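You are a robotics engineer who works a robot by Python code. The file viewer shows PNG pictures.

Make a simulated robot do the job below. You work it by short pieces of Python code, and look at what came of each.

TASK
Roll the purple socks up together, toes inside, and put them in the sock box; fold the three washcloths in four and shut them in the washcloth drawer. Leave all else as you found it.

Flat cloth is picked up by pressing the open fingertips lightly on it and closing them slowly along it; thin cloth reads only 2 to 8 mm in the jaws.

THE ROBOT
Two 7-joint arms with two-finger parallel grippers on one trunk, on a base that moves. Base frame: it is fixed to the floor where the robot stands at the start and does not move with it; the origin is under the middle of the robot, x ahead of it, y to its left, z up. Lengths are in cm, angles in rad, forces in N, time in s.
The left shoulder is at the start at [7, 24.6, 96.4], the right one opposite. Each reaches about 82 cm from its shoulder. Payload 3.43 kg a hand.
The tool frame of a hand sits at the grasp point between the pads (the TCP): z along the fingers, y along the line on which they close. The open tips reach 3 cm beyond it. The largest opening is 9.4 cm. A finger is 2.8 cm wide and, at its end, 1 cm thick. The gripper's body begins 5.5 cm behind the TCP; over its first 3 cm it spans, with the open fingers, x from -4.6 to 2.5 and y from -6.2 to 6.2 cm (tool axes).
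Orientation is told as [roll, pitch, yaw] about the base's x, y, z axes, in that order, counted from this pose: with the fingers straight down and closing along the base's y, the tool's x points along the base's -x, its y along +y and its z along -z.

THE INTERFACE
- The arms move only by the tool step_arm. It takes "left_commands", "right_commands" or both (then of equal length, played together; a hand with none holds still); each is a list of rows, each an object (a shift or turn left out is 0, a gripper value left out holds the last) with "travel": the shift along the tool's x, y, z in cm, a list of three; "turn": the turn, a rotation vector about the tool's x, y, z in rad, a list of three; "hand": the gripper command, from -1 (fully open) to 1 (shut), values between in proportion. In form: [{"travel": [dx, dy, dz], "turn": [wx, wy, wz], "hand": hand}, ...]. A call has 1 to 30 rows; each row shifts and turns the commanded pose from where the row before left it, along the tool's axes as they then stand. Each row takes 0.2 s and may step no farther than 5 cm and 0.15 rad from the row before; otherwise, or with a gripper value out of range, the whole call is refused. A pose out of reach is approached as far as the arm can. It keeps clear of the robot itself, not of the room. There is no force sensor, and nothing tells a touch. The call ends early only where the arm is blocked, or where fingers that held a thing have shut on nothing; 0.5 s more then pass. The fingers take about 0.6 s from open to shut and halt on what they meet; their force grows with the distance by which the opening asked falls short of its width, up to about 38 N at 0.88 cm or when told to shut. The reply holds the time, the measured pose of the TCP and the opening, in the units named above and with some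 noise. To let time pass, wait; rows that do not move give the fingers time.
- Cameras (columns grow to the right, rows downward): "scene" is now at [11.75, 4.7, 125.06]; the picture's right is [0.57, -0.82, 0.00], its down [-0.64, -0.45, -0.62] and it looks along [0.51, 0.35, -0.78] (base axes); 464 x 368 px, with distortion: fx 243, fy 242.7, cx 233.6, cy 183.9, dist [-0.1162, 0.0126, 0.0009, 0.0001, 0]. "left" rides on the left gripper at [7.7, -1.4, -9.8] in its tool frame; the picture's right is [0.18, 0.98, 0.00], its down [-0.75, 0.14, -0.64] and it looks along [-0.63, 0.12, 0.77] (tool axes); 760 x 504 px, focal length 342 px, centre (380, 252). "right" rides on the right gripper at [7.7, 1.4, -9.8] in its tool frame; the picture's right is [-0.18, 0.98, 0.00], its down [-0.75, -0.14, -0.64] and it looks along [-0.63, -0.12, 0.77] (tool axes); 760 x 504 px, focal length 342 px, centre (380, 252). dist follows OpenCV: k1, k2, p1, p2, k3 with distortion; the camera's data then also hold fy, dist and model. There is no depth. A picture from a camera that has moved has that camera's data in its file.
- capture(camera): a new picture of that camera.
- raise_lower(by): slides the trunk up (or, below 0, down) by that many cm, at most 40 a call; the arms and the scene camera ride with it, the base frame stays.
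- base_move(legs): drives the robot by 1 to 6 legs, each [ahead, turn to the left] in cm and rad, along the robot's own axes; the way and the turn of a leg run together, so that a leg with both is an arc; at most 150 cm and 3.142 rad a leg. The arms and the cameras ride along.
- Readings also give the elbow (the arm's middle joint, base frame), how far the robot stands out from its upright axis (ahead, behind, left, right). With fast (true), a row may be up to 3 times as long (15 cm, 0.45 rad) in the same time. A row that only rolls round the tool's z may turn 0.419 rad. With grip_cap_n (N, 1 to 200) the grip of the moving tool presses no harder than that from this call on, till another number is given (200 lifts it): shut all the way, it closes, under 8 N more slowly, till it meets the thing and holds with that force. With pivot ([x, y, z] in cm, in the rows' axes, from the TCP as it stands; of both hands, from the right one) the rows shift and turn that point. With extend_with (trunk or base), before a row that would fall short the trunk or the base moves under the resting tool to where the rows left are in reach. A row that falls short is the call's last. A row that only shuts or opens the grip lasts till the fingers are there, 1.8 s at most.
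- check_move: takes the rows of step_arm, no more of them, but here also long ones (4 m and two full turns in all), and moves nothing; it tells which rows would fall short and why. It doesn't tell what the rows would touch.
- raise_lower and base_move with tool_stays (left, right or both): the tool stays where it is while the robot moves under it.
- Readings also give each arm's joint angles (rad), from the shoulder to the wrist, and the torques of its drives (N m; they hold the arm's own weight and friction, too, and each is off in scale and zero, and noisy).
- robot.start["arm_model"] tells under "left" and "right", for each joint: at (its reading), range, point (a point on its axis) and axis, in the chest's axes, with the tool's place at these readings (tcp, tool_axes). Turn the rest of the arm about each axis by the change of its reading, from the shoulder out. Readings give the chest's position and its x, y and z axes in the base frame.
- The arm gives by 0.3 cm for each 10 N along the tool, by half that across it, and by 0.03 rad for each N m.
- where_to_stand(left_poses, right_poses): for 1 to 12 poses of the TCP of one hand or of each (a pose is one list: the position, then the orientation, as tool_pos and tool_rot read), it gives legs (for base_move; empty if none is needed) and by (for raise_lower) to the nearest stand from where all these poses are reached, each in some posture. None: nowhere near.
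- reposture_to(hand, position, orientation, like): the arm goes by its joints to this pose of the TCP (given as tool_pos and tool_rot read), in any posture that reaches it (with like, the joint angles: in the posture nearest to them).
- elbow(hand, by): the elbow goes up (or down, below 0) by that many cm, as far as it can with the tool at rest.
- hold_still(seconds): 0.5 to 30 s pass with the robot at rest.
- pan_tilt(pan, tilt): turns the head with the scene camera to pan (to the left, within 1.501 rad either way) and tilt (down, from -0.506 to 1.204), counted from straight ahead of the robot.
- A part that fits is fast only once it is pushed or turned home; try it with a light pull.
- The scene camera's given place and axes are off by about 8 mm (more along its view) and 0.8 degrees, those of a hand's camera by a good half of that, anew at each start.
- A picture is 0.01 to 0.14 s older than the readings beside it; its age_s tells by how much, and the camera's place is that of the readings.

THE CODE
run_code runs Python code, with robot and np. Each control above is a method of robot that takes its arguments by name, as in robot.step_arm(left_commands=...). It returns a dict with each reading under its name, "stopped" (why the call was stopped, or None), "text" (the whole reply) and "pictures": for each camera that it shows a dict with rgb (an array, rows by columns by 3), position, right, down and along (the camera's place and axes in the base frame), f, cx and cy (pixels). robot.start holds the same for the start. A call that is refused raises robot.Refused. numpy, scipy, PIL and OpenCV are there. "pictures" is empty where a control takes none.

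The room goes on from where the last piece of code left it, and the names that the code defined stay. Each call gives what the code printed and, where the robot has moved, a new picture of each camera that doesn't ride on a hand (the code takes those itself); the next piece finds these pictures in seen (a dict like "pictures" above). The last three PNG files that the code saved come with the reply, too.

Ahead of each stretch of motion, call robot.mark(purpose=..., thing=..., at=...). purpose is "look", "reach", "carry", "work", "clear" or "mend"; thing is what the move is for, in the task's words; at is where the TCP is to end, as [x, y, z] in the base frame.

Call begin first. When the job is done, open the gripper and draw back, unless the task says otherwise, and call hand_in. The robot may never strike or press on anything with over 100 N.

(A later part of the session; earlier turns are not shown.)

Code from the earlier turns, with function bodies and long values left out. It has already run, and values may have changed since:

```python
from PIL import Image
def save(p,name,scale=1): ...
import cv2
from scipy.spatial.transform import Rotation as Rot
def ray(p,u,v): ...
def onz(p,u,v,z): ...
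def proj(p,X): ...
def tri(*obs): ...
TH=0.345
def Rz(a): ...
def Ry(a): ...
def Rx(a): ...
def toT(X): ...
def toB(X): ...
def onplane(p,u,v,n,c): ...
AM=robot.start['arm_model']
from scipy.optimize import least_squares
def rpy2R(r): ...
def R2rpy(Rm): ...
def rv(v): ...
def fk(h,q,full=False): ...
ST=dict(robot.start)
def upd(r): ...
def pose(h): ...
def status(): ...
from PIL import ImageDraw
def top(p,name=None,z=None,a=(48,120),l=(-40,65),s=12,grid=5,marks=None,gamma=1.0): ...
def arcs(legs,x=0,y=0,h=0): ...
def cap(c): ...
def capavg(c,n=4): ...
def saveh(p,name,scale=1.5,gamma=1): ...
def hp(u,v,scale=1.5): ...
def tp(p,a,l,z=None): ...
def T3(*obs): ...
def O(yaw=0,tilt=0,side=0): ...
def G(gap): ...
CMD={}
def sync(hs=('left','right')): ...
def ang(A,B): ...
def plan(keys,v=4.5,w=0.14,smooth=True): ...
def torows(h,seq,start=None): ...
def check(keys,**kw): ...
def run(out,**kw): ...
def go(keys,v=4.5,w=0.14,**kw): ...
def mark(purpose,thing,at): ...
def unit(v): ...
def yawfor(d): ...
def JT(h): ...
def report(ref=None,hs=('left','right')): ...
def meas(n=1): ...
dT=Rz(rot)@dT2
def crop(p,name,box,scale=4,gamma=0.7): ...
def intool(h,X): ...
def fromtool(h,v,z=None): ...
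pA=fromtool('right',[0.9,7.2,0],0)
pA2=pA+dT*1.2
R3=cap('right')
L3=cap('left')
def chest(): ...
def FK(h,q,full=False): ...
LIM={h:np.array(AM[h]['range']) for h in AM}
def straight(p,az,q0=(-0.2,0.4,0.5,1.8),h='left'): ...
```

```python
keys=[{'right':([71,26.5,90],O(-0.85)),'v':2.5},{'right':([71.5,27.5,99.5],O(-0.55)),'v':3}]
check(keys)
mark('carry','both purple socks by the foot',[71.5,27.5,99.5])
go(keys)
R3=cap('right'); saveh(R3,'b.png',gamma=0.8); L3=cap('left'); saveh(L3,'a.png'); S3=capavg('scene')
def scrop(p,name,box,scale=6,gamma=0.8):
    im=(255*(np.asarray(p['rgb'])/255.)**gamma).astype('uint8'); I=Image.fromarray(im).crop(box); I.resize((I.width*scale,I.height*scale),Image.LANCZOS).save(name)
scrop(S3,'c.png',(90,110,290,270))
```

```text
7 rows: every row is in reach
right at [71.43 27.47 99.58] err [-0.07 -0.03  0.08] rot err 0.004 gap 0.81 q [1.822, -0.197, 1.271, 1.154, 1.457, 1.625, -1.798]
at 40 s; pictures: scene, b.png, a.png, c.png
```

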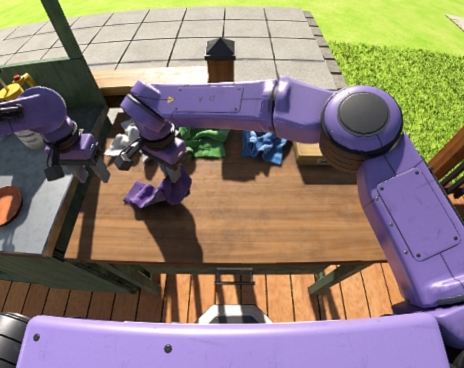

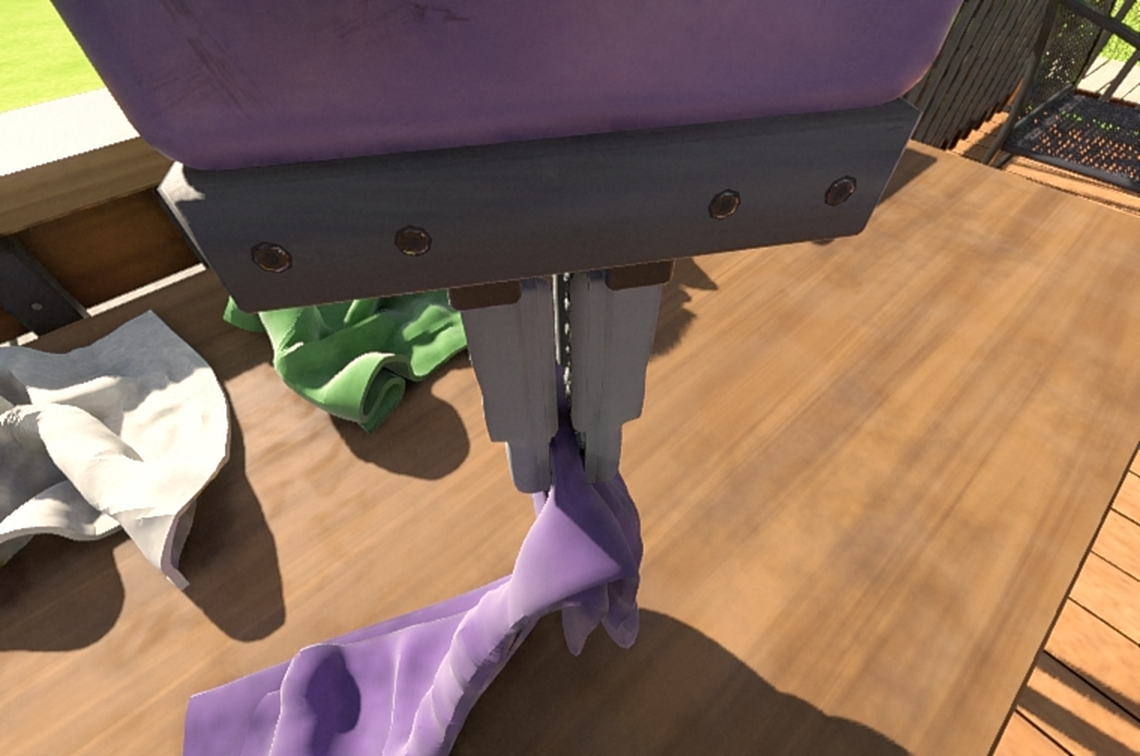

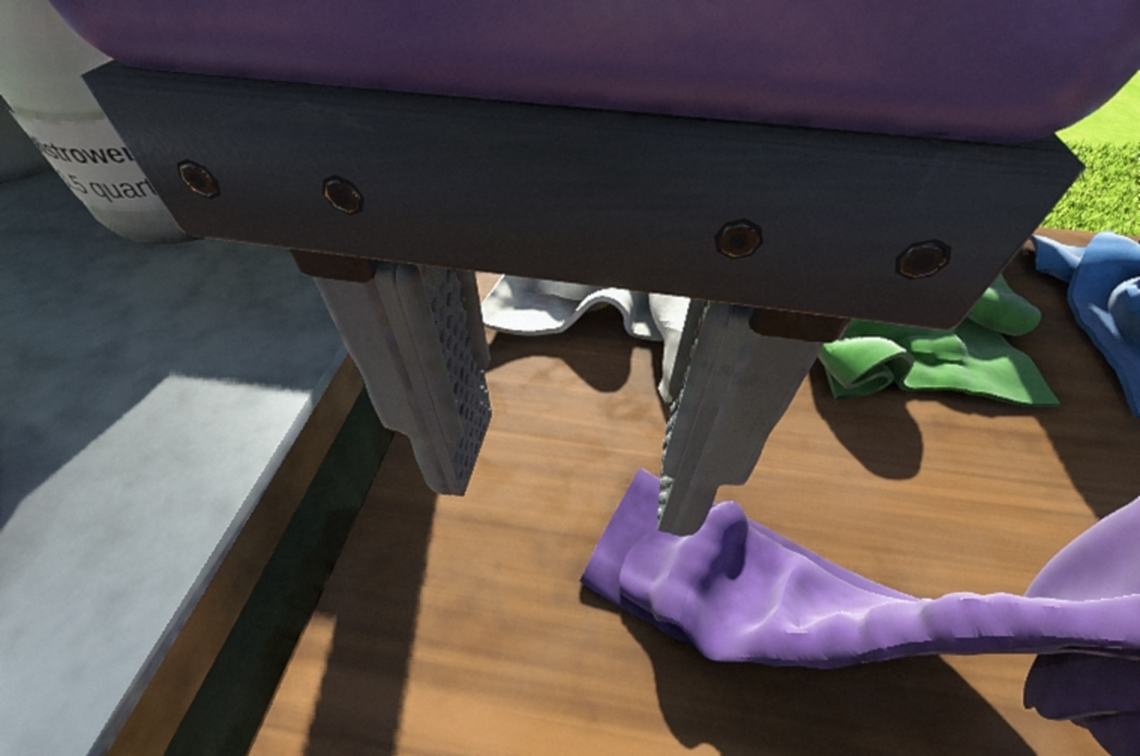

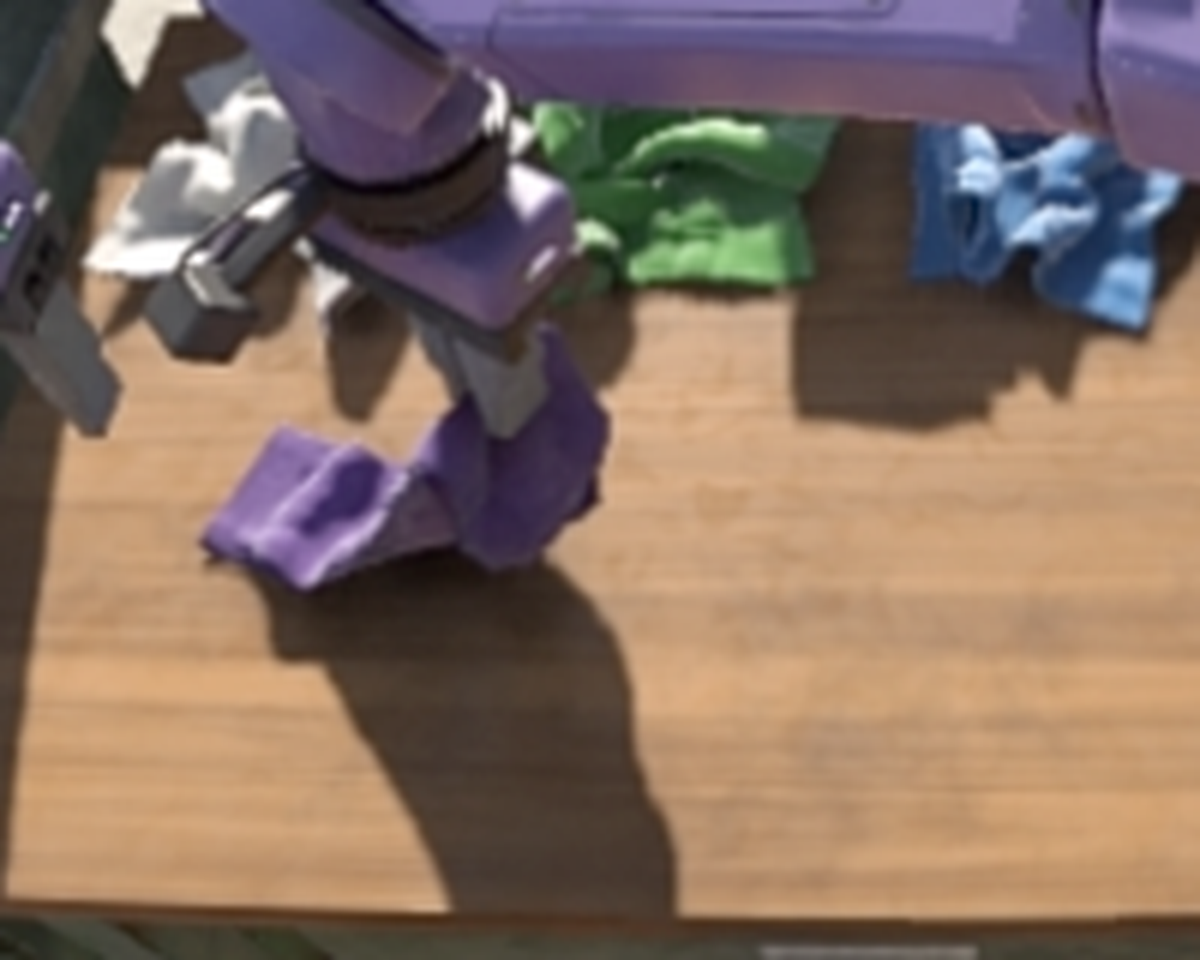

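```python
def ik(h,p,Rm,q0,wq=None,lam=0.05):
    q0=np.array(q0,float); wq=np.ones(7) if wq is None else np.array(wq,float)
    def f(q):
        a,A=FK(h,q); return np.r_[a-p,30*Rot.from_matrix(Rm.T@A).as_rotvec(),lam*wq*(q-q0)]
    s=least_squares(f,np.clip(q0,LIM[h][:,0]+.011,LIM[h][:,1]-.011),bounds=(LIM[h][:,0]+.01,LIM[h][:,1]-.01))
    return s.x,float(np.linalg.norm(s.fun[:6]))
HP=np.array([[x,y,z] for x in(-4.6,2.5) for y in(-6.2,6.2) for z in(-5.5,-12)]+[[x,y,3] for x in(-1.4,1.4) for y in(-3.5,3.5)]+[[10,y,z] for y in(-3.5,3.5) for z in(-8,-12)])
def sweep(h,qa,qb,n=12):
    for s in np.linspace(0,1,n):
        q=np.array(qa)*(1-s)+np.array(qb)*s; p,Rm,pts,_=FK(h,q,True); X=p+HP@Rm.T
        on=X[X[:,0]>53]
        print('%.2f'%s,p,'dir',Rm[:,2],'minz over table %.1f'%(on[:,2].min() if len(on) else 999),'max l %.1f min l %.1f'%(X[:,1].max(),X[:,1].min()),'wrist',pts[5],'elb',pts[3])
def straight2(p,az,q0=(2.7,2.4,-0.2,2.1)): return straight(np.array(p,float),az,q0)
ax=np.array([np.cos(-0.55),np.sin(-0.55),0])
qc,d=straight2(np.array([70.2,28.3,92.5]),-0.55); print(qc,d)
qC=np.r_[qc,2.8,0,2.95]; pC,RC=FK('left',qC); print(pC,RC)
for back,dl in ((10,0),(10,2),(9,3)):
    pp=pC-back*RC[:,2]+[0,dl,1.5]
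    print(pp,ik('left',pp,RC,qC,wq=[1,1,1,1,5,1,5]),straight2(pp,-0.55),straight2(pp,-0.65))
```

```text
[ 2.72  2.48 -0.26  2.2 ] {'res': np.float64(0.0), 'pitch': -0.9, 'elbow': array([24.85, 54.57, 95.99]), 'sum_xup': np.float64(0.453)}
[70.2 28.3 92.5] [[-0.43 -0.3   0.85]
 [-0.72 -0.46 -0.52]
 [ 0.55 -0.83 -0.02]]
[61.68 33.53 94.16] (array([2.2 , 2.5 , 0.11, 2.41, 2.74, 0.24, 2.88]), 0.00034675014365025147) (array([2.14, 2.31, 0.17, 2.49]), {'res': np.float64(0.0), 'pitch': -9.8, 'elbow': array([ 17.14,  58.95, 105.55]), 'sum_xup': np.float64(0.57)}) (array([2.07, 2.12, 0.29, 2.49]), {'res': np.float64(0.0), 'pitch': -14.0, 'elbow': array([ 20.41,  62.44, 109.03]), 'sum_xup': np.float64(0.717)})
[61.68 35.53 94.16] (array([2.16, 2.48, 0.18, 2.39, 2.75, 0.3 , 2.89]), 0.0002895121204059693) (array([2.04, 2.25, 0.3 , 2.5 ]), {'res': np.float64(0.0), 'pitch': -12.7, 'elbow': array([ 17.53,  60.44, 107.93]), 'sum_xup': np.float64(0.665)}) (array([1.89, 2.05, 0.49, 2.5 ]), {'res': np.float64(0.0), 'pitch': -17.7, 'elbow': array([ 21.08,  63.65, 112.06]), 'sum_xup': np.float64(0.819)})
[62.53 36.01 94.14] (array([2.19, 2.46, 0.19, 2.37, 2.77, 0.29, 2.91]), 0.00022384463016331122) (array([2.07, 2.22, 0.3 , 2.48]), {'res': np.float64(0.0), 'pitch': -12.6, 'elbow': array([ 18.32,  60.87, 107.82]), 'sum_xup': np.float64(0.696)}) (array([1.91, 2.02, 0.51, 2.48]), {'res': np.float64(0.0), 'pitch': -18.0, 'elbow': array([ 21.95,  64.03, 112.23]), 'sum_xup': np.float64(0.854)})
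at 40 s; pictures: none, as the robot has not moved
```

```python
pp=pC-8.5*RC[:,2]+[0,0.5,1.2]
qP,e=ik('left',pp,RC,qC,wq=[1,1,1,1,5,1,5]); print(pp,qP,e)
sweep('left',ST['left_joint angles'],qP,15)
print(FK('right',ST['right_joint angles'],True)[2])
```

```text
[62.96 33.24 93.83] [2.27 2.48 0.07 2.38 2.75 0.21 2.9 ] 0.0002796369339539853
0.00 [ 70.02  46.68 101.29] dir [ 0.  0. -1.] minz over table 98.3 max l 52.9 min l 40.3 wrist [ 69.99  46.6  120.29] elb [ 42.25  59.59 134.04]
0.07 [67.55 41.33 99.67] dir [-0.07 -0.35 -0.93] minz over table 95.5 max l 52.4 min l 36.8 wrist [ 68.93  48.06 117.39] elb [ 41.53  61.57 131.34]
0.14 [ 66.4   36.72 100.22] dir [-0.07 -0.66 -0.75] minz over table 95.7 max l 50.4 min l 32.0 wrist [ 67.65  49.19 114.5 ] elb [ 40.56  63.22 128.51]
0.21 [ 66.62  33.63 102.03] dir [ 0.02 -0.86 -0.51] minz over table 98.2 max l 47.2 min l 29.8 wrist [ 66.2   49.99 111.68] elb [ 39.34  64.55 125.62]
0.29 [ 67.91  32.43 104.05] dir [ 0.17 -0.95 -0.26] minz over table 100.9 max l 46.1 min l 28.6 wrist [ 64.58  50.48 108.96] elb [ 37.88  65.51 122.7 ]
0.36 [ 69.74  32.99 105.36] dir [ 0.36 -0.93 -0.05] minz over table 98.9 max l 46.6 min l 28.8 wrist [ 62.83  50.66 106.4 ] elb [ 36.2   66.11 119.8 ]
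0.43 [ 71.52  34.8  105.35] dir [ 0.55 -0.83  0.07] minz over table 96.8 max l 50.5 min l 30.6 wrist [ 60.99  50.56 104.03] elb [ 34.32  66.33 116.98]
0.50 [ 72.69  37.09 103.85] dir [ 0.72 -0.69  0.1 ] minz over table 95.9 max l 52.7 min l 33.9 wrist [ 59.08  50.2  101.88] elb [ 32.28  66.17 114.28]
0.57 [ 72.91  39.06 101.13] dir [ 0.83 -0.55  0.06] minz over table 93.2 max l 54.5 min l 35.1 wrist [57.15 49.61 99.97] elb [ 30.09  65.64 111.73]
0.64 [72.09 40.09 97.79] dir [ 0.89 -0.46 -0.03] minz over table 87.8 max l 53.3 min l 35.5 wrist [55.22 48.82 98.33] elb [ 27.8   64.74 109.38]
0.71 [70.42 39.88 94.6 ] dir [ 0.9  -0.42 -0.12] minz over table 85.5 max l 50.8 min l 35.3 wrist [53.34 47.87 96.96] elb [ 25.45  63.48 107.25]
0.79 [68.27 38.54 92.29] dir [ 0.88 -0.43 -0.19] minz over table 83.5 max l 50.5 min l 33.8 wrist [51.52 46.79 95.86] elb [ 23.08  61.88 105.39]
0.86 [66.08 36.53 91.36] dir [ 0.86 -0.48 -0.19] minz over table 85.1 max l 48.7 min l 31.4 wrist [49.81 45.62 95.03] elb [ 20.74  59.96 103.79]
0.93 [64.25 34.51 91.96] dir [ 0.84 -0.52 -0.13] minz over table 86.3 max l 44.9 min l 30.0 wrist [48.21 44.4  94.45] elb [ 18.47  57.75 102.5 ]
1.00 [62.96 33.24 93.83] dir [ 0.85 -0.52 -0.02] minz over table 86.2 max l 45.7 min l 28.6 wrist [46.76 43.17 94.12] elb [ 16.32  55.27 101.5 ]
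[[ 32.04  -4.98 118.39]
 [ 32.07 -11.9  118.38]
 [ 40.31 -10.16 120.5 ]
 [ 59.22  -3.33 124.46]
 [ 64.94   6.12 123.32]
 [ 71.36  27.43 118.66]
 [ 71.37  27.45 113.16]]
at 40 s; pictures: none, as the robot has not moved
```

```python
def clear_left(q):
    p,Rm,pts,_=FK('left',q,True); X=np.vstack([p+HP@Rm.T,p])
    c=[]
    # table, bench
    c.append(np.min(np.maximum(X[:,2]-83,53-X[:,0])))
    c.append(np.min(np.maximum.reduce([X[:,2]-93,52-X[:,0],61-X[:,1]])))
    # socks: segment from under right hand to cuffs ; right hand column
    for a,b,r in [((71.5,27.5,96),(75,38,83),4.5),((71.5,27.5,96),(71.5,27.5,88),4.5),((71.5,27.5,107),(71.5,27.5,120),7.5),((65,32,110),(65,32,118),3.5),((75,38,83),(78,47,83),4)]:
        a=np.array(a);b=np.array(b); t=np.clip((X-a)@(b-a)/((b-a)@(b-a)),0,1); c.append(np.min(np.linalg.norm(X-a-t[:,None]*(b-a),axis=1))-r)
    return min(c)
q0=np.array(ST['left_joint angles'])
def cost(qm,verbose=False):
    cs=[clear_left(q0*(1-s)+qm*s) for s in np.linspace(0,1,9)]+[clear_left(qm*(1-s)+qP*s) for s in np.linspace(0,0.9,10)]
    if verbose: print(np.array(cs))
    return 5*np.sum(np.maximum(0,4-np.array(cs))**2)+np.abs(qm-q0)[:4].sum()*3+np.abs(qm-qP)[:4].sum()*3+np.abs(qm-q0)[4:].sum()+np.abs(qm-qP)[4:].sum()+0.3*np.sum((qm-(q0+qP)/2)**2)
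from scipy.optimize import minimize
s=minimize(cost,[2.3,2.0,0.2,2.3,-0.3,-0.2,2.0],method='Powell',bounds=[(a+.05,b-.05) for a,b in LIM['left']],options=dict(maxfev=1500,xtol=0.02))
qM=s.x; print(qM,cost(qM,True)); sweep('left',q0,qM,7); sweep('left',qM,qP,9)
```

```text
[ 5.32  3.15  1.63  4.46 14.   27.48 40.59 44.13 40.62 40.62 42.66 45.39 44.76 40.74 33.88 26.17 15.21  4.24  0.44]
[ 0.86  0.9  -1.36  2.45  2.79  0.26 -0.29] 134.0410398283501
0.00 [ 70.02  46.68 101.29] dir [ 0.  0. -1.] minz over table 98.3 max l 52.9 min l 40.3 wrist [ 69.99  46.6  120.29] elb [ 42.25  59.59 134.04]
0.17 [55.23 40.41 87.97] dir [-0.4  -0.52 -0.75] minz over table 83.9 max l 53.0 min l 35.6 wrist [ 62.91  50.38 102.21] elb [ 46.14  60.1  129.62]
0.33 [42.74 39.36 80.6 ] dir [-0.29 -0.76 -0.58] minz over table 999.0 max l 52.7 min l 35.4 wrist [48.2  53.8  91.67] elb [ 48.27  60.59 124.55]
0.50 [25.24 45.22 77.06] dir [-0.33 -0.59 -0.74] minz over table 999.0 max l 58.1 min l 41.0 wrist [31.43 56.47 91.07] elb [ 48.74  61.04 119.47]
0.67 [ 3.8  52.87 88.12] dir [-0.76 -0.27 -0.59] minz over table 999.0 max l 63.3 min l 47.9 wrist [18.27 58.05 99.29] elb [ 47.85  61.42 114.83]
0.83 [ -6.06  54.91 113.75] dir [-0.98 -0.18  0.07] minz over table 999.0 max l 63.6 min l 48.9 wrist [ 12.57  58.37 112.43] elb [ 45.95  61.69 110.86]
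1.00 [  1.63  49.56 136.15] dir [-0.71 -0.41  0.57] minz over table 999.0 max l 63.6 min l 45.0 wrist [ 15.17  57.37 125.35] elb [ 43.33  61.85 107.62]
0.00 [  1.63  49.56 136.15] dir [-0.71 -0.41  0.57] minz over table 999.0 max l 63.6 min l 45.0 wrist [ 15.17  57.37 125.35] elb [ 43.33  61.85 107.62]
0.12 [ -4.59  42.28 125.48] dir [-0.76 -0.58  0.31] minz over table 999.0 max l 57.8 min l 38.4 wrist [  9.77  53.24 119.62] elb [ 40.49  64.39 111.91]
0.25 [ -5.43  35.   112.66] dir [-0.69 -0.72  0.04] minz over table 999.0 max l 50.6 min l 31.9 wrist [  7.68  48.74 111.93] elb [ 36.37  65.91 114.95]
0.38 [-0.37 28.68 99.94] dir [-0.51 -0.83 -0.2 ] minz over table 999.0 max l 44.5 min l 24.6 wrist [  9.39  44.53 103.75] elb [ 31.52  66.4  116.38]
0.50 [ 9.94 24.19 89.64] dir [-0.25 -0.9  -0.37] minz over table 999.0 max l 38.2 min l 19.8 wrist [14.67 41.23 96.6 ] elb [ 26.56  65.89 116.04]
0.62 [23.82 22.22 83.57] dir [ 0.07 -0.9  -0.43] minz over table 999.0 max l 36.3 min l 17.9 wrist [22.52 39.31 91.76] elb [ 22.1   64.44 114.03]
0.75 [38.9  23.13 82.6 ] dir [ 0.39 -0.84 -0.38] minz over table 999.0 max l 36.8 min l 19.1 wrist [31.5  39.03 89.9 ] elb [ 18.67  62.12 110.63]
0.88 [52.65 26.93 86.47] dir [ 0.66 -0.71 -0.24] minz over table 82.1 max l 39.2 min l 23.5 wrist [40.02 40.41 90.93] elb [ 16.67  59.03 106.27]
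1.00 [62.96 33.24 93.83] dir [ 0.85 -0.52 -0.02] minz over table 86.2 max l 45.7 min l 28.6 wrist [46.76 43.17 94.12] elb [ 16.32  55.27 101.5 ]
at 40 s; pictures: none, as the robot has not moved
```

```python
def cost(qm,verbose=False):
    qs=[q0*(1-s)+qm*s for s in np.linspace(0,1,7)]+[qm*(1-s)+qP*s for s in np.linspace(0,1,9)[1:]]
    cs=np.array([clear_left(q) for q in qs]); ps=np.array([FK('left',q)[0] for q in qs]); Ln=np.linalg.norm(np.diff(ps,axis=0),axis=1).sum()
    if verbose: print(cs,Ln)
    return 3*np.sum(np.maximum(0,4-cs[:-2])**2)+0.3*Ln+np.abs(qm-q0).sum()+np.abs(qm-qP).sum()
s=minimize(cost,[2.4,1.8,0.2,2.35,-0.2,-0.1,2.0],method='Nelder-Mead',bounds=[(a+.05,b-.05) for a,b in LIM['left']],options=dict(maxfev=700))
qM=s.x; print(qM,cost(qM,True)); sweep('left',q0,qM,7); sweep('left',qM,qP,9)
```

```text
[5.32 3.21 3.53 3.93 4.24 3.88 4.45 4.03 2.99 3.35 2.54 2.71 1.39 2.29 2.84] 59.41942159718124
[ 1.41  2.3   0.8   2.46 -0.22 -0.63  2.66] 69.2919235362725
0.00 [ 70.02  46.68 101.29] dir [ 0.  0. -1.] minz over table 98.3 max l 52.9 min l 40.3 wrist [ 69.99  46.6  120.29] elb [ 42.25  59.59 134.04]
0.17 [64.81 40.11 94.75] dir [-0.13 -0.36 -0.92] minz over table 90.6 max l 51.4 min l 35.5 wrist [ 67.37  47.04 112.26] elb [ 41.99  63.19 127.17]
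0.33 [60.06 35.16 92.11] dir [-0.17 -0.66 -0.73] minz over table 88.1 max l 48.8 min l 30.6 wrist [ 63.2   47.77 105.97] elb [ 38.92  65.49 120.92]
0.50 [56.71 32.63 91.72] dir [-0.07 -0.86 -0.51] minz over table 88.8 max l 45.6 min l 29.2 wrist [ 57.98  48.9  101.44] elb [ 33.51  66.36 116.41]
0.67 [54.61 32.77 92.  ] dir [ 0.13 -0.93 -0.35] minz over table 87.2 max l 46.8 min l 28.6 wrist [52.05 50.38 98.66] elb [ 26.73  65.75 114.48]
0.83 [52.89 35.31 92.06] dir [ 0.38 -0.88 -0.29] minz over table 87.6 max l 49.4 min l 30.9 wrist [45.75 51.99 97.68] elb [ 19.79  63.69 115.47]
1.00 [50.62 39.61 91.84] dir [ 0.59 -0.73 -0.35] minz over table 91.8 max l 55.6 min l 35.5 wrist [39.49 53.49 98.52] elb [ 13.92  60.28 119.2 ]
0.00 [50.62 39.61 91.84] dir [ 0.59 -0.73 -0.35] minz over table 91.8 max l 55.6 min l 35.5 wrist [39.49 53.49 98.52] elb [ 13.92  60.28 119.2 ]
0.12 [54.45 41.44 93.64] dir [ 0.77 -0.6  -0.21] minz over table 89.3 max l 57.0 min l 38.1 wrist [39.81 52.83 97.74] elb [ 13.28  59.74 117.13]
0.25 [57.16 43.76 93.92] dir [ 0.89 -0.43 -0.16] minz over table 90.0 max l 58.0 min l 39.4 wrist [40.3  51.98 96.94] elb [ 12.89  59.17 114.95]
0.38 [58.82 45.34 92.82] dir [ 0.94 -0.29 -0.18] minz over table 89.7 max l 55.9 min l 39.7 wrist [40.97 50.94 96.17] elb [ 12.76  58.58 112.69]
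0.50 [59.77 45.3  91.04] dir [ 0.94 -0.23 -0.23] minz over table 88.6 max l 54.3 min l 40.4 wrist [41.83 49.73 95.47] elb [ 12.91  57.96 110.39]
0.62 [60.44 43.43 89.58] dir [ 0.93 -0.26 -0.28] minz over table 85.7 max l 53.9 min l 37.6 wrist [42.87 48.33 94.87] elb [ 13.34  57.32 108.09]
0.75 [61.13 40.15 89.35] dir [ 0.9  -0.35 -0.27] minz over table 84.4 max l 51.0 min l 33.2 wrist [44.05 46.76 94.43] elb [ 14.05  56.66 105.81]
0.88 [61.96 36.41 90.81] dir [ 0.87 -0.45 -0.18] minz over table 85.3 max l 46.0 min l 31.1 wrist [45.36 45.04 94.17] elb [ 15.05  55.97 103.61]
1.00 [62.96 33.24 93.83] dir [ 0.85 -0.52 -0.02] minz over table 86.2 max l 45.7 min l 28.6 wrist [46.76 43.17 94.12] elb [ 16.32  55.27 101.5 ]
at 40 s; pictures: none, as the robot has not moved
```

```python
best=[]
for q1 in (2.0,2.2,2.4):
  for q2 in (2.1,2.3,2.45):
    for q3 in (0.2,0.4,0.6,0.8):
      for q5 in (-0.6,0.2):
        for q6 in (-0.2,0.1,0.4):
            qm=np.array([q1,q2,q3,2.44,q5,q6,2.6])
            qs=[q0*(1-s)+qm*s for s in np.linspace(0,1,6)]+[qm*(1-s)+qP*s for s in np.linspace(0,1,7)[1:-1]]
            cs=min(clear_left(q) for q in qs); best.append((cs,qm))
best.sort(key=lambda t:-t[0])
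for b in best[:8]: print(b)
qM=best[0][1]; cost(qM,True); sweep('left',q0,qM,7); sweep('left',qM,qP,9)
```

```text
(np.float64(0.8999656819855488), array([ 2.2 ,  2.1 ,  0.2 ,  2.44, -0.6 , -0.2 ,  2.6 ]))
(np.float64(0.8054163185763628), array([ 2.  ,  2.1 ,  0.4 ,  2.44, -0.6 , -0.2 ,  2.6 ]))
(np.float64(0.7871023127455885), array([ 2.2 ,  2.3 ,  0.2 ,  2.44, -0.6 , -0.2 ,  2.6 ]))
(np.float64(0.4826059648724188), array([ 2.2 ,  2.45,  0.2 ,  2.44, -0.6 , -0.2 ,  2.6 ]))
(np.float64(0.43683400558337837), array([ 2.  ,  2.45,  0.2 ,  2.44, -0.6 , -0.2 ,  2.6 ]))
(np.float64(0.3969428176902454), array([ 2.  ,  2.3 ,  0.4 ,  2.44, -0.6 , -0.2 ,  2.6 ]))
(np.float64(0.3568214667028684), array([ 2.  ,  2.45,  0.2 ,  2.44,  0.2 , -0.2 ,  2.6 ]))
(np.float64(0.15025771473350602), array([ 2.  ,  2.3 ,  0.2 ,  2.44, -0.6 , -0.2 ,  2.6 ]))
[5.32 3.79 1.28 0.98 1.11 1.55 2.82 2.23 2.52 1.61 1.08 0.42 2.25 2.35 2.84] 32.75447630586591
0.00 [ 70.02  46.68 101.29] dir [ 0.  0. -1.] minz over table 98.3 max l 52.9 min l 40.3 wrist [ 69.99  46.6  120.29] elb [ 42.25  59.59 134.04]
0.17 [67.12 42.11 96.27] dir [-0.02 -0.31 -0.95] minz over table 92.3 max l 53.0 min l 37.5 wrist [ 67.48  48.05 114.32] elb [ 41.12  62.86 128.93]
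0.33 [64.57 37.55 93.58] dir [ 0.02 -0.58 -0.81] minz over table 89.2 max l 50.6 min l 33.2 wrist [ 64.22  48.56 109.06] elb [ 38.92  65.1  123.69]
0.50 [62.77 33.73 92.75] dir [ 0.12 -0.77 -0.63] minz over table 89.1 max l 46.0 min l 30.5 wrist [ 60.46  48.28 104.75] elb [ 35.71  66.21 118.66]
0.67 [61.82 31.23 93.12] dir [ 0.28 -0.85 -0.44] minz over table 90.0 max l 45.5 min l 26.8 wrist [ 56.48  47.42 101.51] elb [ 31.66  66.16 114.16]
0.83 [61.53 30.32 93.97] dir [ 0.47 -0.83 -0.28] minz over table 88.4 max l 44.0 min l 25.8 wrist [52.53 46.16 99.37] elb [ 27.01  64.94 110.45]
1.00 [61.51 31.02 94.71] dir [ 0.67 -0.72 -0.19] minz over table 88.4 max l 46.8 min l 26.7 wrist [48.84 44.72 98.26] elb [ 22.05  62.61 107.73]
0.00 [61.51 31.02 94.71] dir [ 0.67 -0.72 -0.19] minz over table 88.4 max l 46.8 min l 26.7 wrist [48.84 44.72 98.26] elb [ 22.05  62.61 107.73]
0.12 [62.66 32.27 95.22] dir [ 0.74 -0.66 -0.13] minz over table 89.5 max l 47.7 min l 29.2 wrist [48.54 44.74 97.73] elb [ 21.17  61.89 106.91]
0.25 [63.52 33.64 94.84] dir [ 0.8  -0.58 -0.12] minz over table 87.2 max l 49.1 min l 29.5 wrist [48.25 44.7  97.2 ] elb [ 20.34  61.1  106.1 ]
0.38 [63.89 34.63 93.84] dir [ 0.84 -0.52 -0.15] minz over table 84.6 max l 47.8 min l 29.9 wrist [47.97 44.6  96.67] elb [ 19.55  60.26 105.29]
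0.50 [63.79 34.96 92.68] dir [ 0.85 -0.5  -0.18] minz over table 84.1 max l 46.4 min l 30.4 wrist [47.7  44.44 96.15] elb [ 18.8   59.36 104.5 ]
0.62 [63.4  34.61 91.88] dir [ 0.84 -0.5  -0.2 ] minz over table 83.4 max l 47.3 min l 29.9 wrist [47.43 44.21 95.62] elb [ 18.1   58.41 103.72]
0.75 [62.97 33.88 91.8 ] dir [ 0.83 -0.53 -0.17] minz over table 86.2 max l 46.3 min l 29.3 wrist [47.19 43.93 95.11] elb [ 17.46  57.41 102.96]
0.88 [62.78 33.26 92.54] dir [ 0.83 -0.54 -0.11] minz over table 86.7 max l 43.6 min l 29.2 wrist [46.96 43.58 94.61] elb [ 16.86  56.36 102.22]
1.00 [62.96 33.24 93.83] dir [ 0.85 -0.52 -0.02] minz over table 86.2 max l 45.7 min l 28.6 wrist [46.76 43.17 94.12] elb [ 16.32  55.27 101.5 ]
at 40 s; pictures: none, as the robot has not moved
```

```python
A=np.array([75.5,24.5,101.5]); AZ=-0.6
def clear_left(q):
    p,Rm,pts,_=FK('left',q,True); X=np.vstack([p+HP@Rm.T,p])
    c=[np.min(np.maximum(X[:,2]-83,53-X[:,0])),np.min(np.maximum.reduce([X[:,2]-93,52-X[:,0],61-X[:,1]]))]
    for a,b,r in [(A-[0,0,3],(77,34,83),4.5),(A-[0,0,3],A-[0,0,11],4.5),(A+[0,0,8],A+[0,0,20],7.5),(A+[-6.5,4.5,10],A+[-6.5,4.5,18],3.5),((77,34,83),(78,44,83),4)]:
        a=np.array(a);b=np.array(b); t=np.clip((X-a)@(b-a)/((b-a)@(b-a)),0,1); c.append(np.min(np.linalg.norm(X-a-t[:,None]*(b-a),axis=1))-r)
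    return min(c)
ax=np.array([np.cos(AZ),np.sin(AZ),0])
qc,d=straight2(A-1.5*ax-[0,0,7],AZ); print(qc,d)
qC=np.r_[qc,2.8,0,2.95]; pC,RC=FK('left',qC)
pp=pC-9.5*RC[:,2]+[0,0.3,1.0]
qP,e=ik('left',pp,RC,qC,wq=[1,1,1,1,5,1,5]); print(pp,qP,e)
best=[]
for q1 in (2.2,2.4,2.6):
  for q2 in (1.8,2.1,2.35):
    for q3 in (0.0,0.2,0.4):
      for q4 in (2.3,2.44):
       for q5 in (-0.6,):
        for q6 in (-0.5,-0.25,0.0):
            qm=np.array([q1,q2,q3,q4,q5,q6,2.6])
            qs=[q0*(1-s)+qm*s for s in np.linspace(0,1,6)]+[qm*(1-s)+qP*s for s in np.linspace(0,1,7)[1:-1]]
            cs=min(clear_left(q) for q in qs); best.append((cs,qm))
best.sort(key=lambda t:-t[0])
for b in best[:6]: print(b)
qM=best[0][1]; cost(qM,True); sweep('left',q0,qM,7); sweep('left',qM,qP,9)
```

```text
[ 2.96  2.5  -0.4   2.09] {'res': np.float64(0.0), 'pitch': 2.9, 'elbow': array([30.12, 53.83, 94.45]), 'sum_xup': np.float64(0.495)}
[66.43 31.01 95.02] [ 2.49  2.45 -0.06  2.3   2.75  0.19  2.9 ] 0.00028752232326674943
(np.float64(2.5333459265407896), array([ 2.2 ,  1.8 ,  0.4 ,  2.44, -0.6 , -0.5 ,  2.6 ]))
(np.float64(2.5143797068573406), array([ 2.2 ,  2.35,  0.4 ,  2.44, -0.6 , -0.5 ,  2.6 ]))
(np.float64(2.5046499419717634), array([ 2.2 ,  2.1 ,  0.4 ,  2.44, -0.6 , -0.5 ,  2.6 ]))
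(np.float64(2.326416208236907), array([ 2.2 ,  2.35,  0.4 ,  2.44, -0.6 , -0.25,  2.6 ]))
(np.float64(2.3206274563160676), array([ 2.4,  2.1,  0.4,  2.3, -0.6, -0.5,  2.6]))
(np.float64(2.273336407190385), array([ 2.2 ,  2.1 ,  0.4 ,  2.44, -0.6 , -0.25,  2.6 ]))
[8.14 6.23 5.65 4.74 2.8  3.67 4.9  5.17 3.17 4.48 4.25 2.82 3.17 2.58 2.94] 47.450880936425726
0.00 [ 70.02  46.68 101.29] dir [ 0.  0. -1.] minz over table 98.3 max l 52.9 min l 40.3 wrist [ 69.99  46.6  120.29] elb [ 42.25  59.59 134.04]
0.17 [67.34 42.07 97.33] dir [-0.03 -0.25 -0.97] minz over table 93.5 max l 52.2 min l 37.0 wrist [ 67.96  46.78 115.72] elb [ 41.77  62.09 130.1 ]
0.33 [64.75 37.61 95.17] dir [-0.04 -0.48 -0.88] minz over table 90.9 max l 50.1 min l 33.1 wrist [ 65.48  46.66 111.87] elb [ 40.53  64.05 126.1 ]
0.50 [62.59 33.72 94.56] dir [-0.01 -0.66 -0.75] minz over table 90.6 max l 46.6 min l 29.8 wrist [ 62.67  46.35 108.75] elb [ 38.55  65.43 122.23]
0.67 [61.03 30.69 95.12] dir [ 0.07 -0.8  -0.59] minz over table 92.2 max l 43.6 min l 27.1 wrist [ 59.69  45.93 106.38] elb [ 35.88  66.19 118.64]
0.83 [60.13 28.73 96.42] dir [ 0.18 -0.88 -0.44] minz over table 92.7 max l 42.9 min l 24.4 wrist [ 56.63  45.47 104.71] elb [ 32.64  66.32 115.51]
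1.00 [59.79 27.95 98.05] dir [ 0.32 -0.9  -0.3 ] minz over table 92.4 max l 41.6 min l 23.7 wrist [ 53.6   45.01 103.68] elb [ 28.93  65.81 112.97]
0.00 [59.79 27.95 98.05] dir [ 0.32 -0.9  -0.3 ] minz over table 92.4 max l 41.6 min l 23.7 wrist [ 53.6   45.01 103.68] elb [ 28.93  65.81 112.97]
0.12 [ 62.26  29.17 100.53] dir [ 0.48 -0.87 -0.1 ] minz over table 94.0 max l 44.8 min l 25.2 wrist [ 53.13  45.71 102.51] elb [ 27.26  65.22 111.31]
0.25 [ 64.91  31.62 101.37] dir [ 0.65 -0.76  0.01] minz over table 94.7 max l 47.6 min l 27.9 wrist [ 52.63  46.11 101.27] elb [ 25.74  64.42 109.58]
0.38 [ 66.9   34.25 100.4 ] dir [ 0.78 -0.63  0.02] minz over table 90.5 max l 49.0 min l 29.6 wrist [52.14 46.2  99.98] elb [ 24.39  63.42 107.78]
0.50 [67.85 35.97 98.13] dir [ 0.85 -0.53 -0.03] minz over table 87.9 max l 47.9 min l 31.2 wrist [51.69 45.96 98.68] elb [ 23.23  62.22 105.94]
0.62 [67.82 36.14 95.62] dir [ 0.87 -0.49 -0.09] minz over table 85.8 max l 48.4 min l 31.4 wrist [51.31 45.38 97.39] elb [ 22.27  60.84 104.1 ]
0.75 [67.23 34.82 93.93] dir [ 0.85 -0.51 -0.12] minz over table 86.3 max l 47.4 min l 30.3 wrist [51.02 44.48 96.16] elb [ 21.51  59.28 102.27]
0.88 [66.63 32.76 93.75] dir [ 0.83 -0.55 -0.07] minz over table 87.9 max l 43.6 min l 28.6 wrist [50.84 43.25 95.03] elb [ 20.95  57.55 100.48]
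1.00 [66.43 31.01 95.02] dir [ 0.82 -0.56  0.05] minz over table 86.7 max l 43.8 min l 26.8 wrist [50.77 41.72 94.05] elb [20.6  55.68 98.76]
at 40 s; pictures: none, as the robot has not moved
```

```python
A=np.array([75.3,26.3,101.0]); AZ=-0.55
ax=np.array([np.cos(AZ),np.sin(AZ),0])
qc,d=straight2(A-1.5*ax-[0,0,7.5],AZ); print(qc,d)
qC=np.r_[qc,2.8,0,2.95]; pC,RC=FK('left',qC)
pp=pC-10.5*RC[:,2]+[0,0.3,1.5]
qP,e=ik('left',pp,RC,qC,wq=[1,1,1,1,5,1,5]); print(pp,qP,e)
qM=np.array([2.15,2.1,0.4,2.44,-0.6,-0.4,2.6]); cost(qM,True)
def repost(h,q):
    p,Rm=FK(h,q)
    r=upd(robot.reposture_to(hand=h,position=[float(x) for x in toB(p)],orientation=[float(x) for x in R2rpy(Rz(TH)@Rm)],like=[float(x) for x in q]))
    CMD[h]=(p,Rm); pm,Rmm=pose(h)
    print(h,'at',pm,'err',pm-p,'rot err %.3f'%ang(Rm,Rmm),'gap',ST[h+'_finger_gap'],'q',ST[h+'_joint angles'],'asked',q,'stopped',r['stopped'],'t',r['time'])
    return r
go([{'right':(A,O(AZ)),'v':2}])
mark('reach','toes of both purple socks',pC)
r=repost('left',qM)
```

```text
[ 2.89  2.52 -0.34  2.1 ] {'res': np.float64(0.0), 'pitch': 2.0, 'elbow': array([28.56, 53.38, 94.31]), 'sum_xup': np.float64(0.467)}
[65.08 32.87 94.63] [2.38 2.49 0.02 2.33 2.75 0.21 2.89] 0.0002899441729649689
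[6.33 4.9  4.75 3.45 2.87 4.96 6.   4.6  4.83 5.04 3.49 1.73 3.16 4.16 3.52] 40.09774667824214
right at [ 75.26  26.34 101.04] err [-0.04  0.04  0.04] rot err 0.004 gap 0.81 q [1.824, -0.215, 1.253, 1.0, 1.475, 1.681, -1.953]
left at [62.02 32.43 98.08] err [-0.03 -0.01 -0.  ] rot err 0.003 gap 4.99 q [2.161, 2.114, 0.393, 2.44, -0.63, -0.41, 2.628] asked [ 2.15  2.1   0.4   2.44 -0.6  -0.4   2.6 ] stopped None t 43.4
at 43 s; pictures: scene
```

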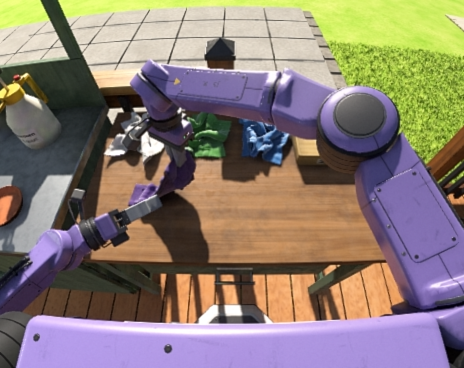

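```python
r=repost('left',qP)
L4=capavg('left'); R4=capavg('right'); S4=capavg('scene')
save(L4,'a.png',1.5); saveh(R4,'b.png',gamma=0.8); scrop(S4,'c.png',(90,110,290,270))
```

```text
left at [65.08 32.9  94.61] err [ 0.01  0.03 -0.03] rot err 0.006 gap 4.99 q [2.381, 2.491, 0.023, 2.335, 2.735, 0.209, 2.909] asked [2.38 2.49 0.02 2.33 2.75 0.21 2.89] stopped None t 47.5
at 48 s; pictures: scene, a.png, b.png, c.png
```

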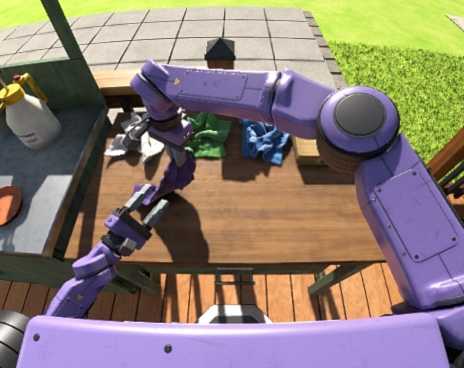

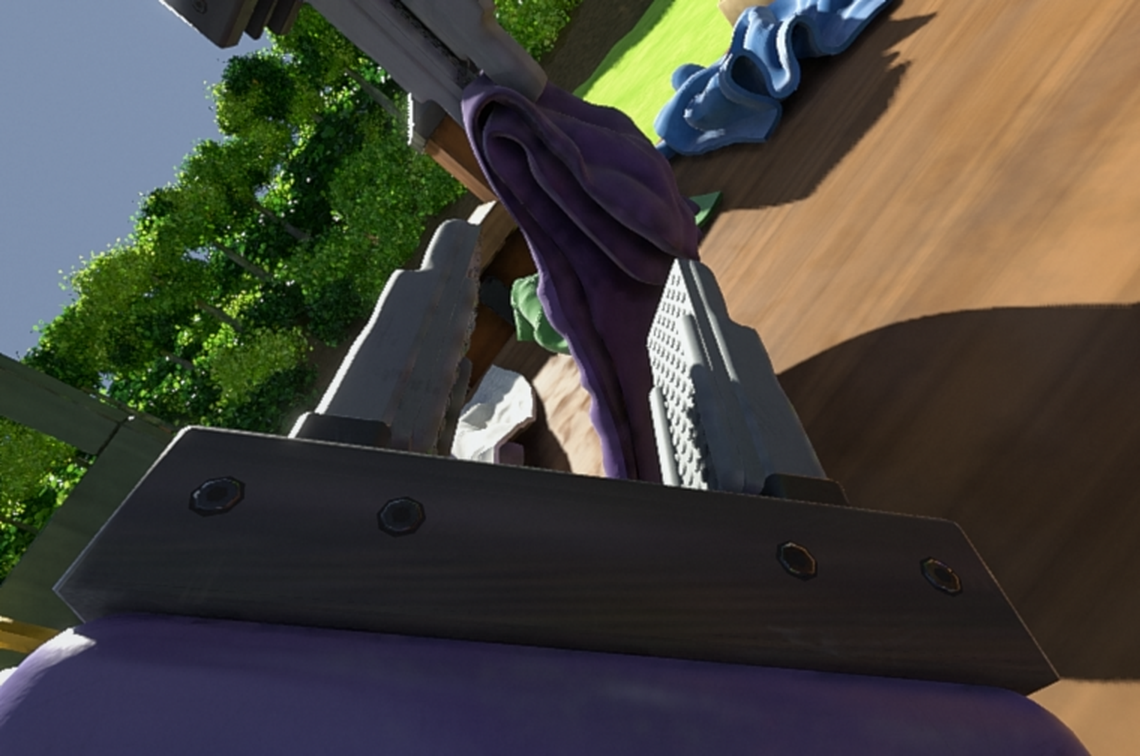

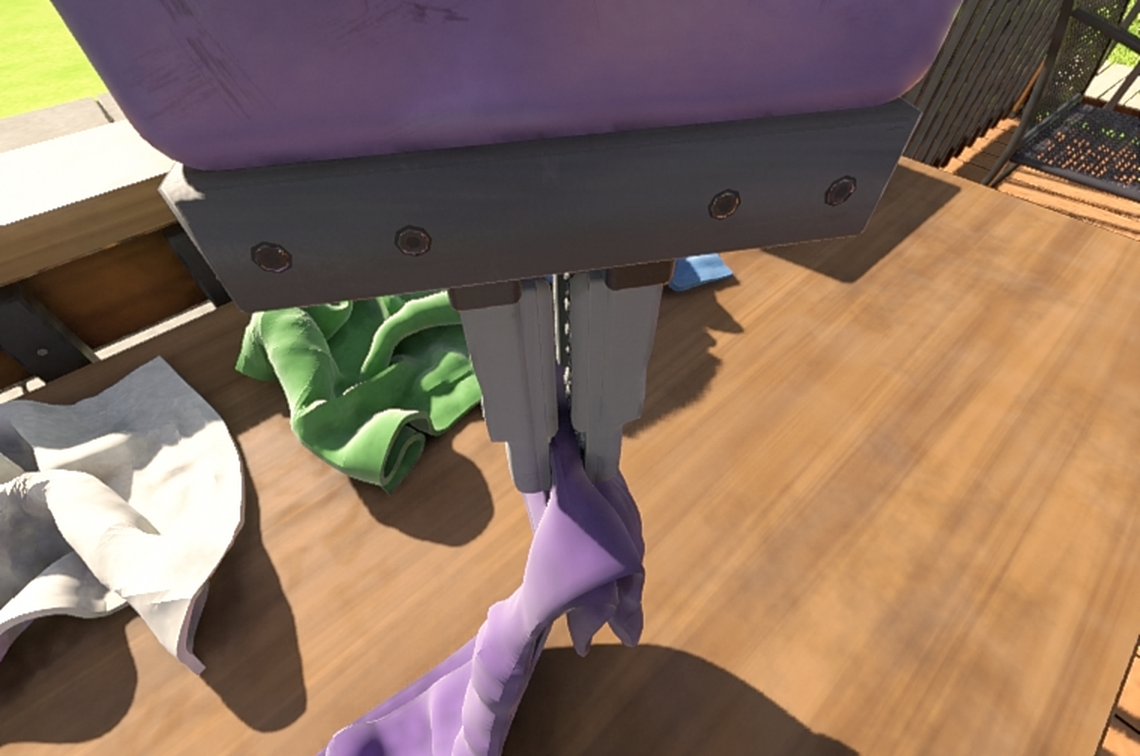

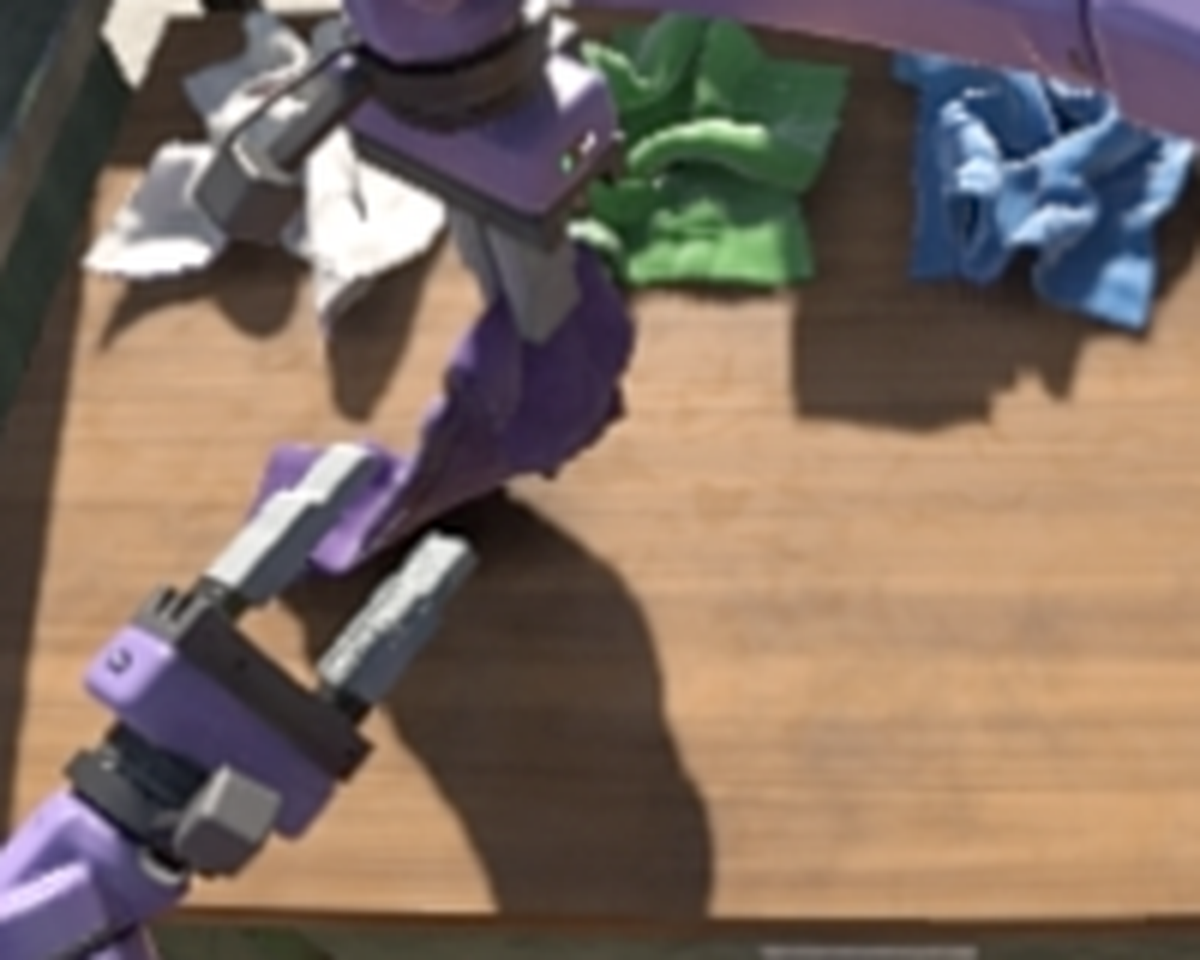

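```python
def planeview(p,name,o,eu,ev,ur,vr,s=40,gamma=0.6,grid=1,polys=()):
    W=int((ur[1]-ur[0])*s);H=int((vr[1]-vr[0])*s)
    U,V=np.meshgrid(ur[0]+(np.arange(W)+.5)/s,vr[1]-(np.arange(H)+.5)/s)
    X=toB(np.array(o)+U.reshape(-1,1)*eu+V.reshape(-1,1)*ev)
    uv=proj(p,X).astype(np.float32); uv[(X-p['position'])@p['along']<1]=-10
    im=cv2.remap(np.asarray(p['rgb']).astype('uint8'),uv[:,0].reshape(H,W),uv[:,1].reshape(H,W),cv2.INTER_CUBIC)
    I=Image.fromarray((255*(im/255.)**gamma).astype('uint8')); d=ImageDraw.Draw(I,'RGBA')
    for v in np.arange(np.ceil(vr[0]),vr[1],grid): y=(vr[1]-v)*s; d.line([(0,y),(W,y)],fill=(255,255,255,50)); d.text((2,y+1),str(int(v)),fill=(255,255,0))
    for u in np.arange(np.ceil(ur[0]),ur[1],grid): x=(u-ur[0])*s; d.line([(x,0),(x,H)],fill=(255,255,255,50)); d.text((x+2,2),str(int(u)),fill=(255,255,0))
    for pl in polys: d.line([((u-ur[0])*s,(vr[1]-v)*s) for u,v in list(pl)+[pl[0]]],fill=(255,0,0),width=2)
    I.save(name)
eu=np.array([ax[1],-ax[0],0]); ez=np.array([0,0,1.])
o=A*[1,1,0]
planeview(L4,'a.png',o-3.8*ax,eu,ez,(-11,9),(83,104),s=45)
print(toT(L4['position']), (toT(L4['position'])-o)@ax,(toT(L4['position'])-o)@eu)
def loc(X): X=np.array(X)-o; return np.array([X@ax,X@eu,X[2]])
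def epi(p1,uv1,p2,zs):
    return [ (z,loc(toT(onz(p1,*uv1,z))),proj(p2,onz(p1,*uv1,z))[0]*1.5) for z in zs]
for nm,uv in [('tipA',(584,655)),('tipB',(632,645)),('corner',(628,568))]:
    print(nm); [print('  ',e) for e in epi(R4,hp(*uv),L4,[88,89,90,91,92,94,96,97,98])]
crop(R4,'b.png',(420,420,720,750),5,0.6)
```

```text
[53.69 33.1  99.72] -21.979850523956916 5.495949722931915
tipA
   (88, array([-3.33, -0.03, 88.  ]), array([692.51, 326.16]))
   (89, array([-3.53, -0.09, 89.  ]), array([677.04, 315.59]))
   (90, array([-3.72, -0.15, 90.  ]), array([660.78, 304.48]))
   (91, array([-3.92, -0.21, 91.  ]), array([643.65, 292.78]))
   (92, array([-4.12, -0.27, 92.  ]), array([625.6 , 280.45]))
   (94, array([-4.51, -0.39, 94.  ]), array([586.39, 253.65]))
   (96, array([-4.9 , -0.52, 96.  ]), array([542.39, 223.6 ]))
   (97, array([-5.1 , -0.58, 97.  ]), array([518.32, 207.15]))
   (98, array([-5.29, -0.64, 98.  ]), array([492.69, 189.64]))
tipB
   (88, array([-3.33,  1.95, 88.  ]), array([730.86, 297.07]))
   (89, array([-3.53,  1.8 , 89.  ]), array([713.93, 286.65]))
   (90, array([-3.73,  1.65, 90.  ]), array([696.15, 275.71]))
   (91, array([-3.92,  1.5 , 91.  ]), array([677.47, 264.21]))
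   (92, array([-4.12,  1.36, 92.  ]), array([657.82, 252.11]))
   (94, array([-4.51,  1.06, 94.  ]), array([615.27, 225.92]))
   (96, array([-4.9 ,  0.77, 96.  ]), array([567.76, 196.67]))
   (97, array([-5.1 ,  0.62, 97.  ]), array([541.86, 180.73]))
   (98, array([-5.3 ,  0.47, 98.  ]), array([514.36, 163.81]))
corner
   (88, array([-0.31,  2.58, 88.  ]), array([727.9 , 254.37]))
   (89, array([-0.63,  2.41, 89.  ]), array([712.51, 245.66]))
   (90, array([-0.96,  2.23, 90.  ]), array([696.28, 236.49]))
   (91, array([-1.29,  2.06, 91.  ]), array([679.17, 226.81]))
   (92, array([-1.62,  1.88, 92.  ]), array([661.08, 216.59]))
   (94, array([-2.28,  1.53, 94.  ]), array([621.65, 194.3 ]))
   (96, array([-2.94,  1.18, 96.  ]), array([577.19, 169.16]))
   (97, array([-3.27,  1.  , 97.  ]), array([552.76, 155.35]))
   (98, array([-3.6 ,  0.83, 98.  ]), array([526.66, 140.59]))
at 48 s; pictures: a.png, b.png
```

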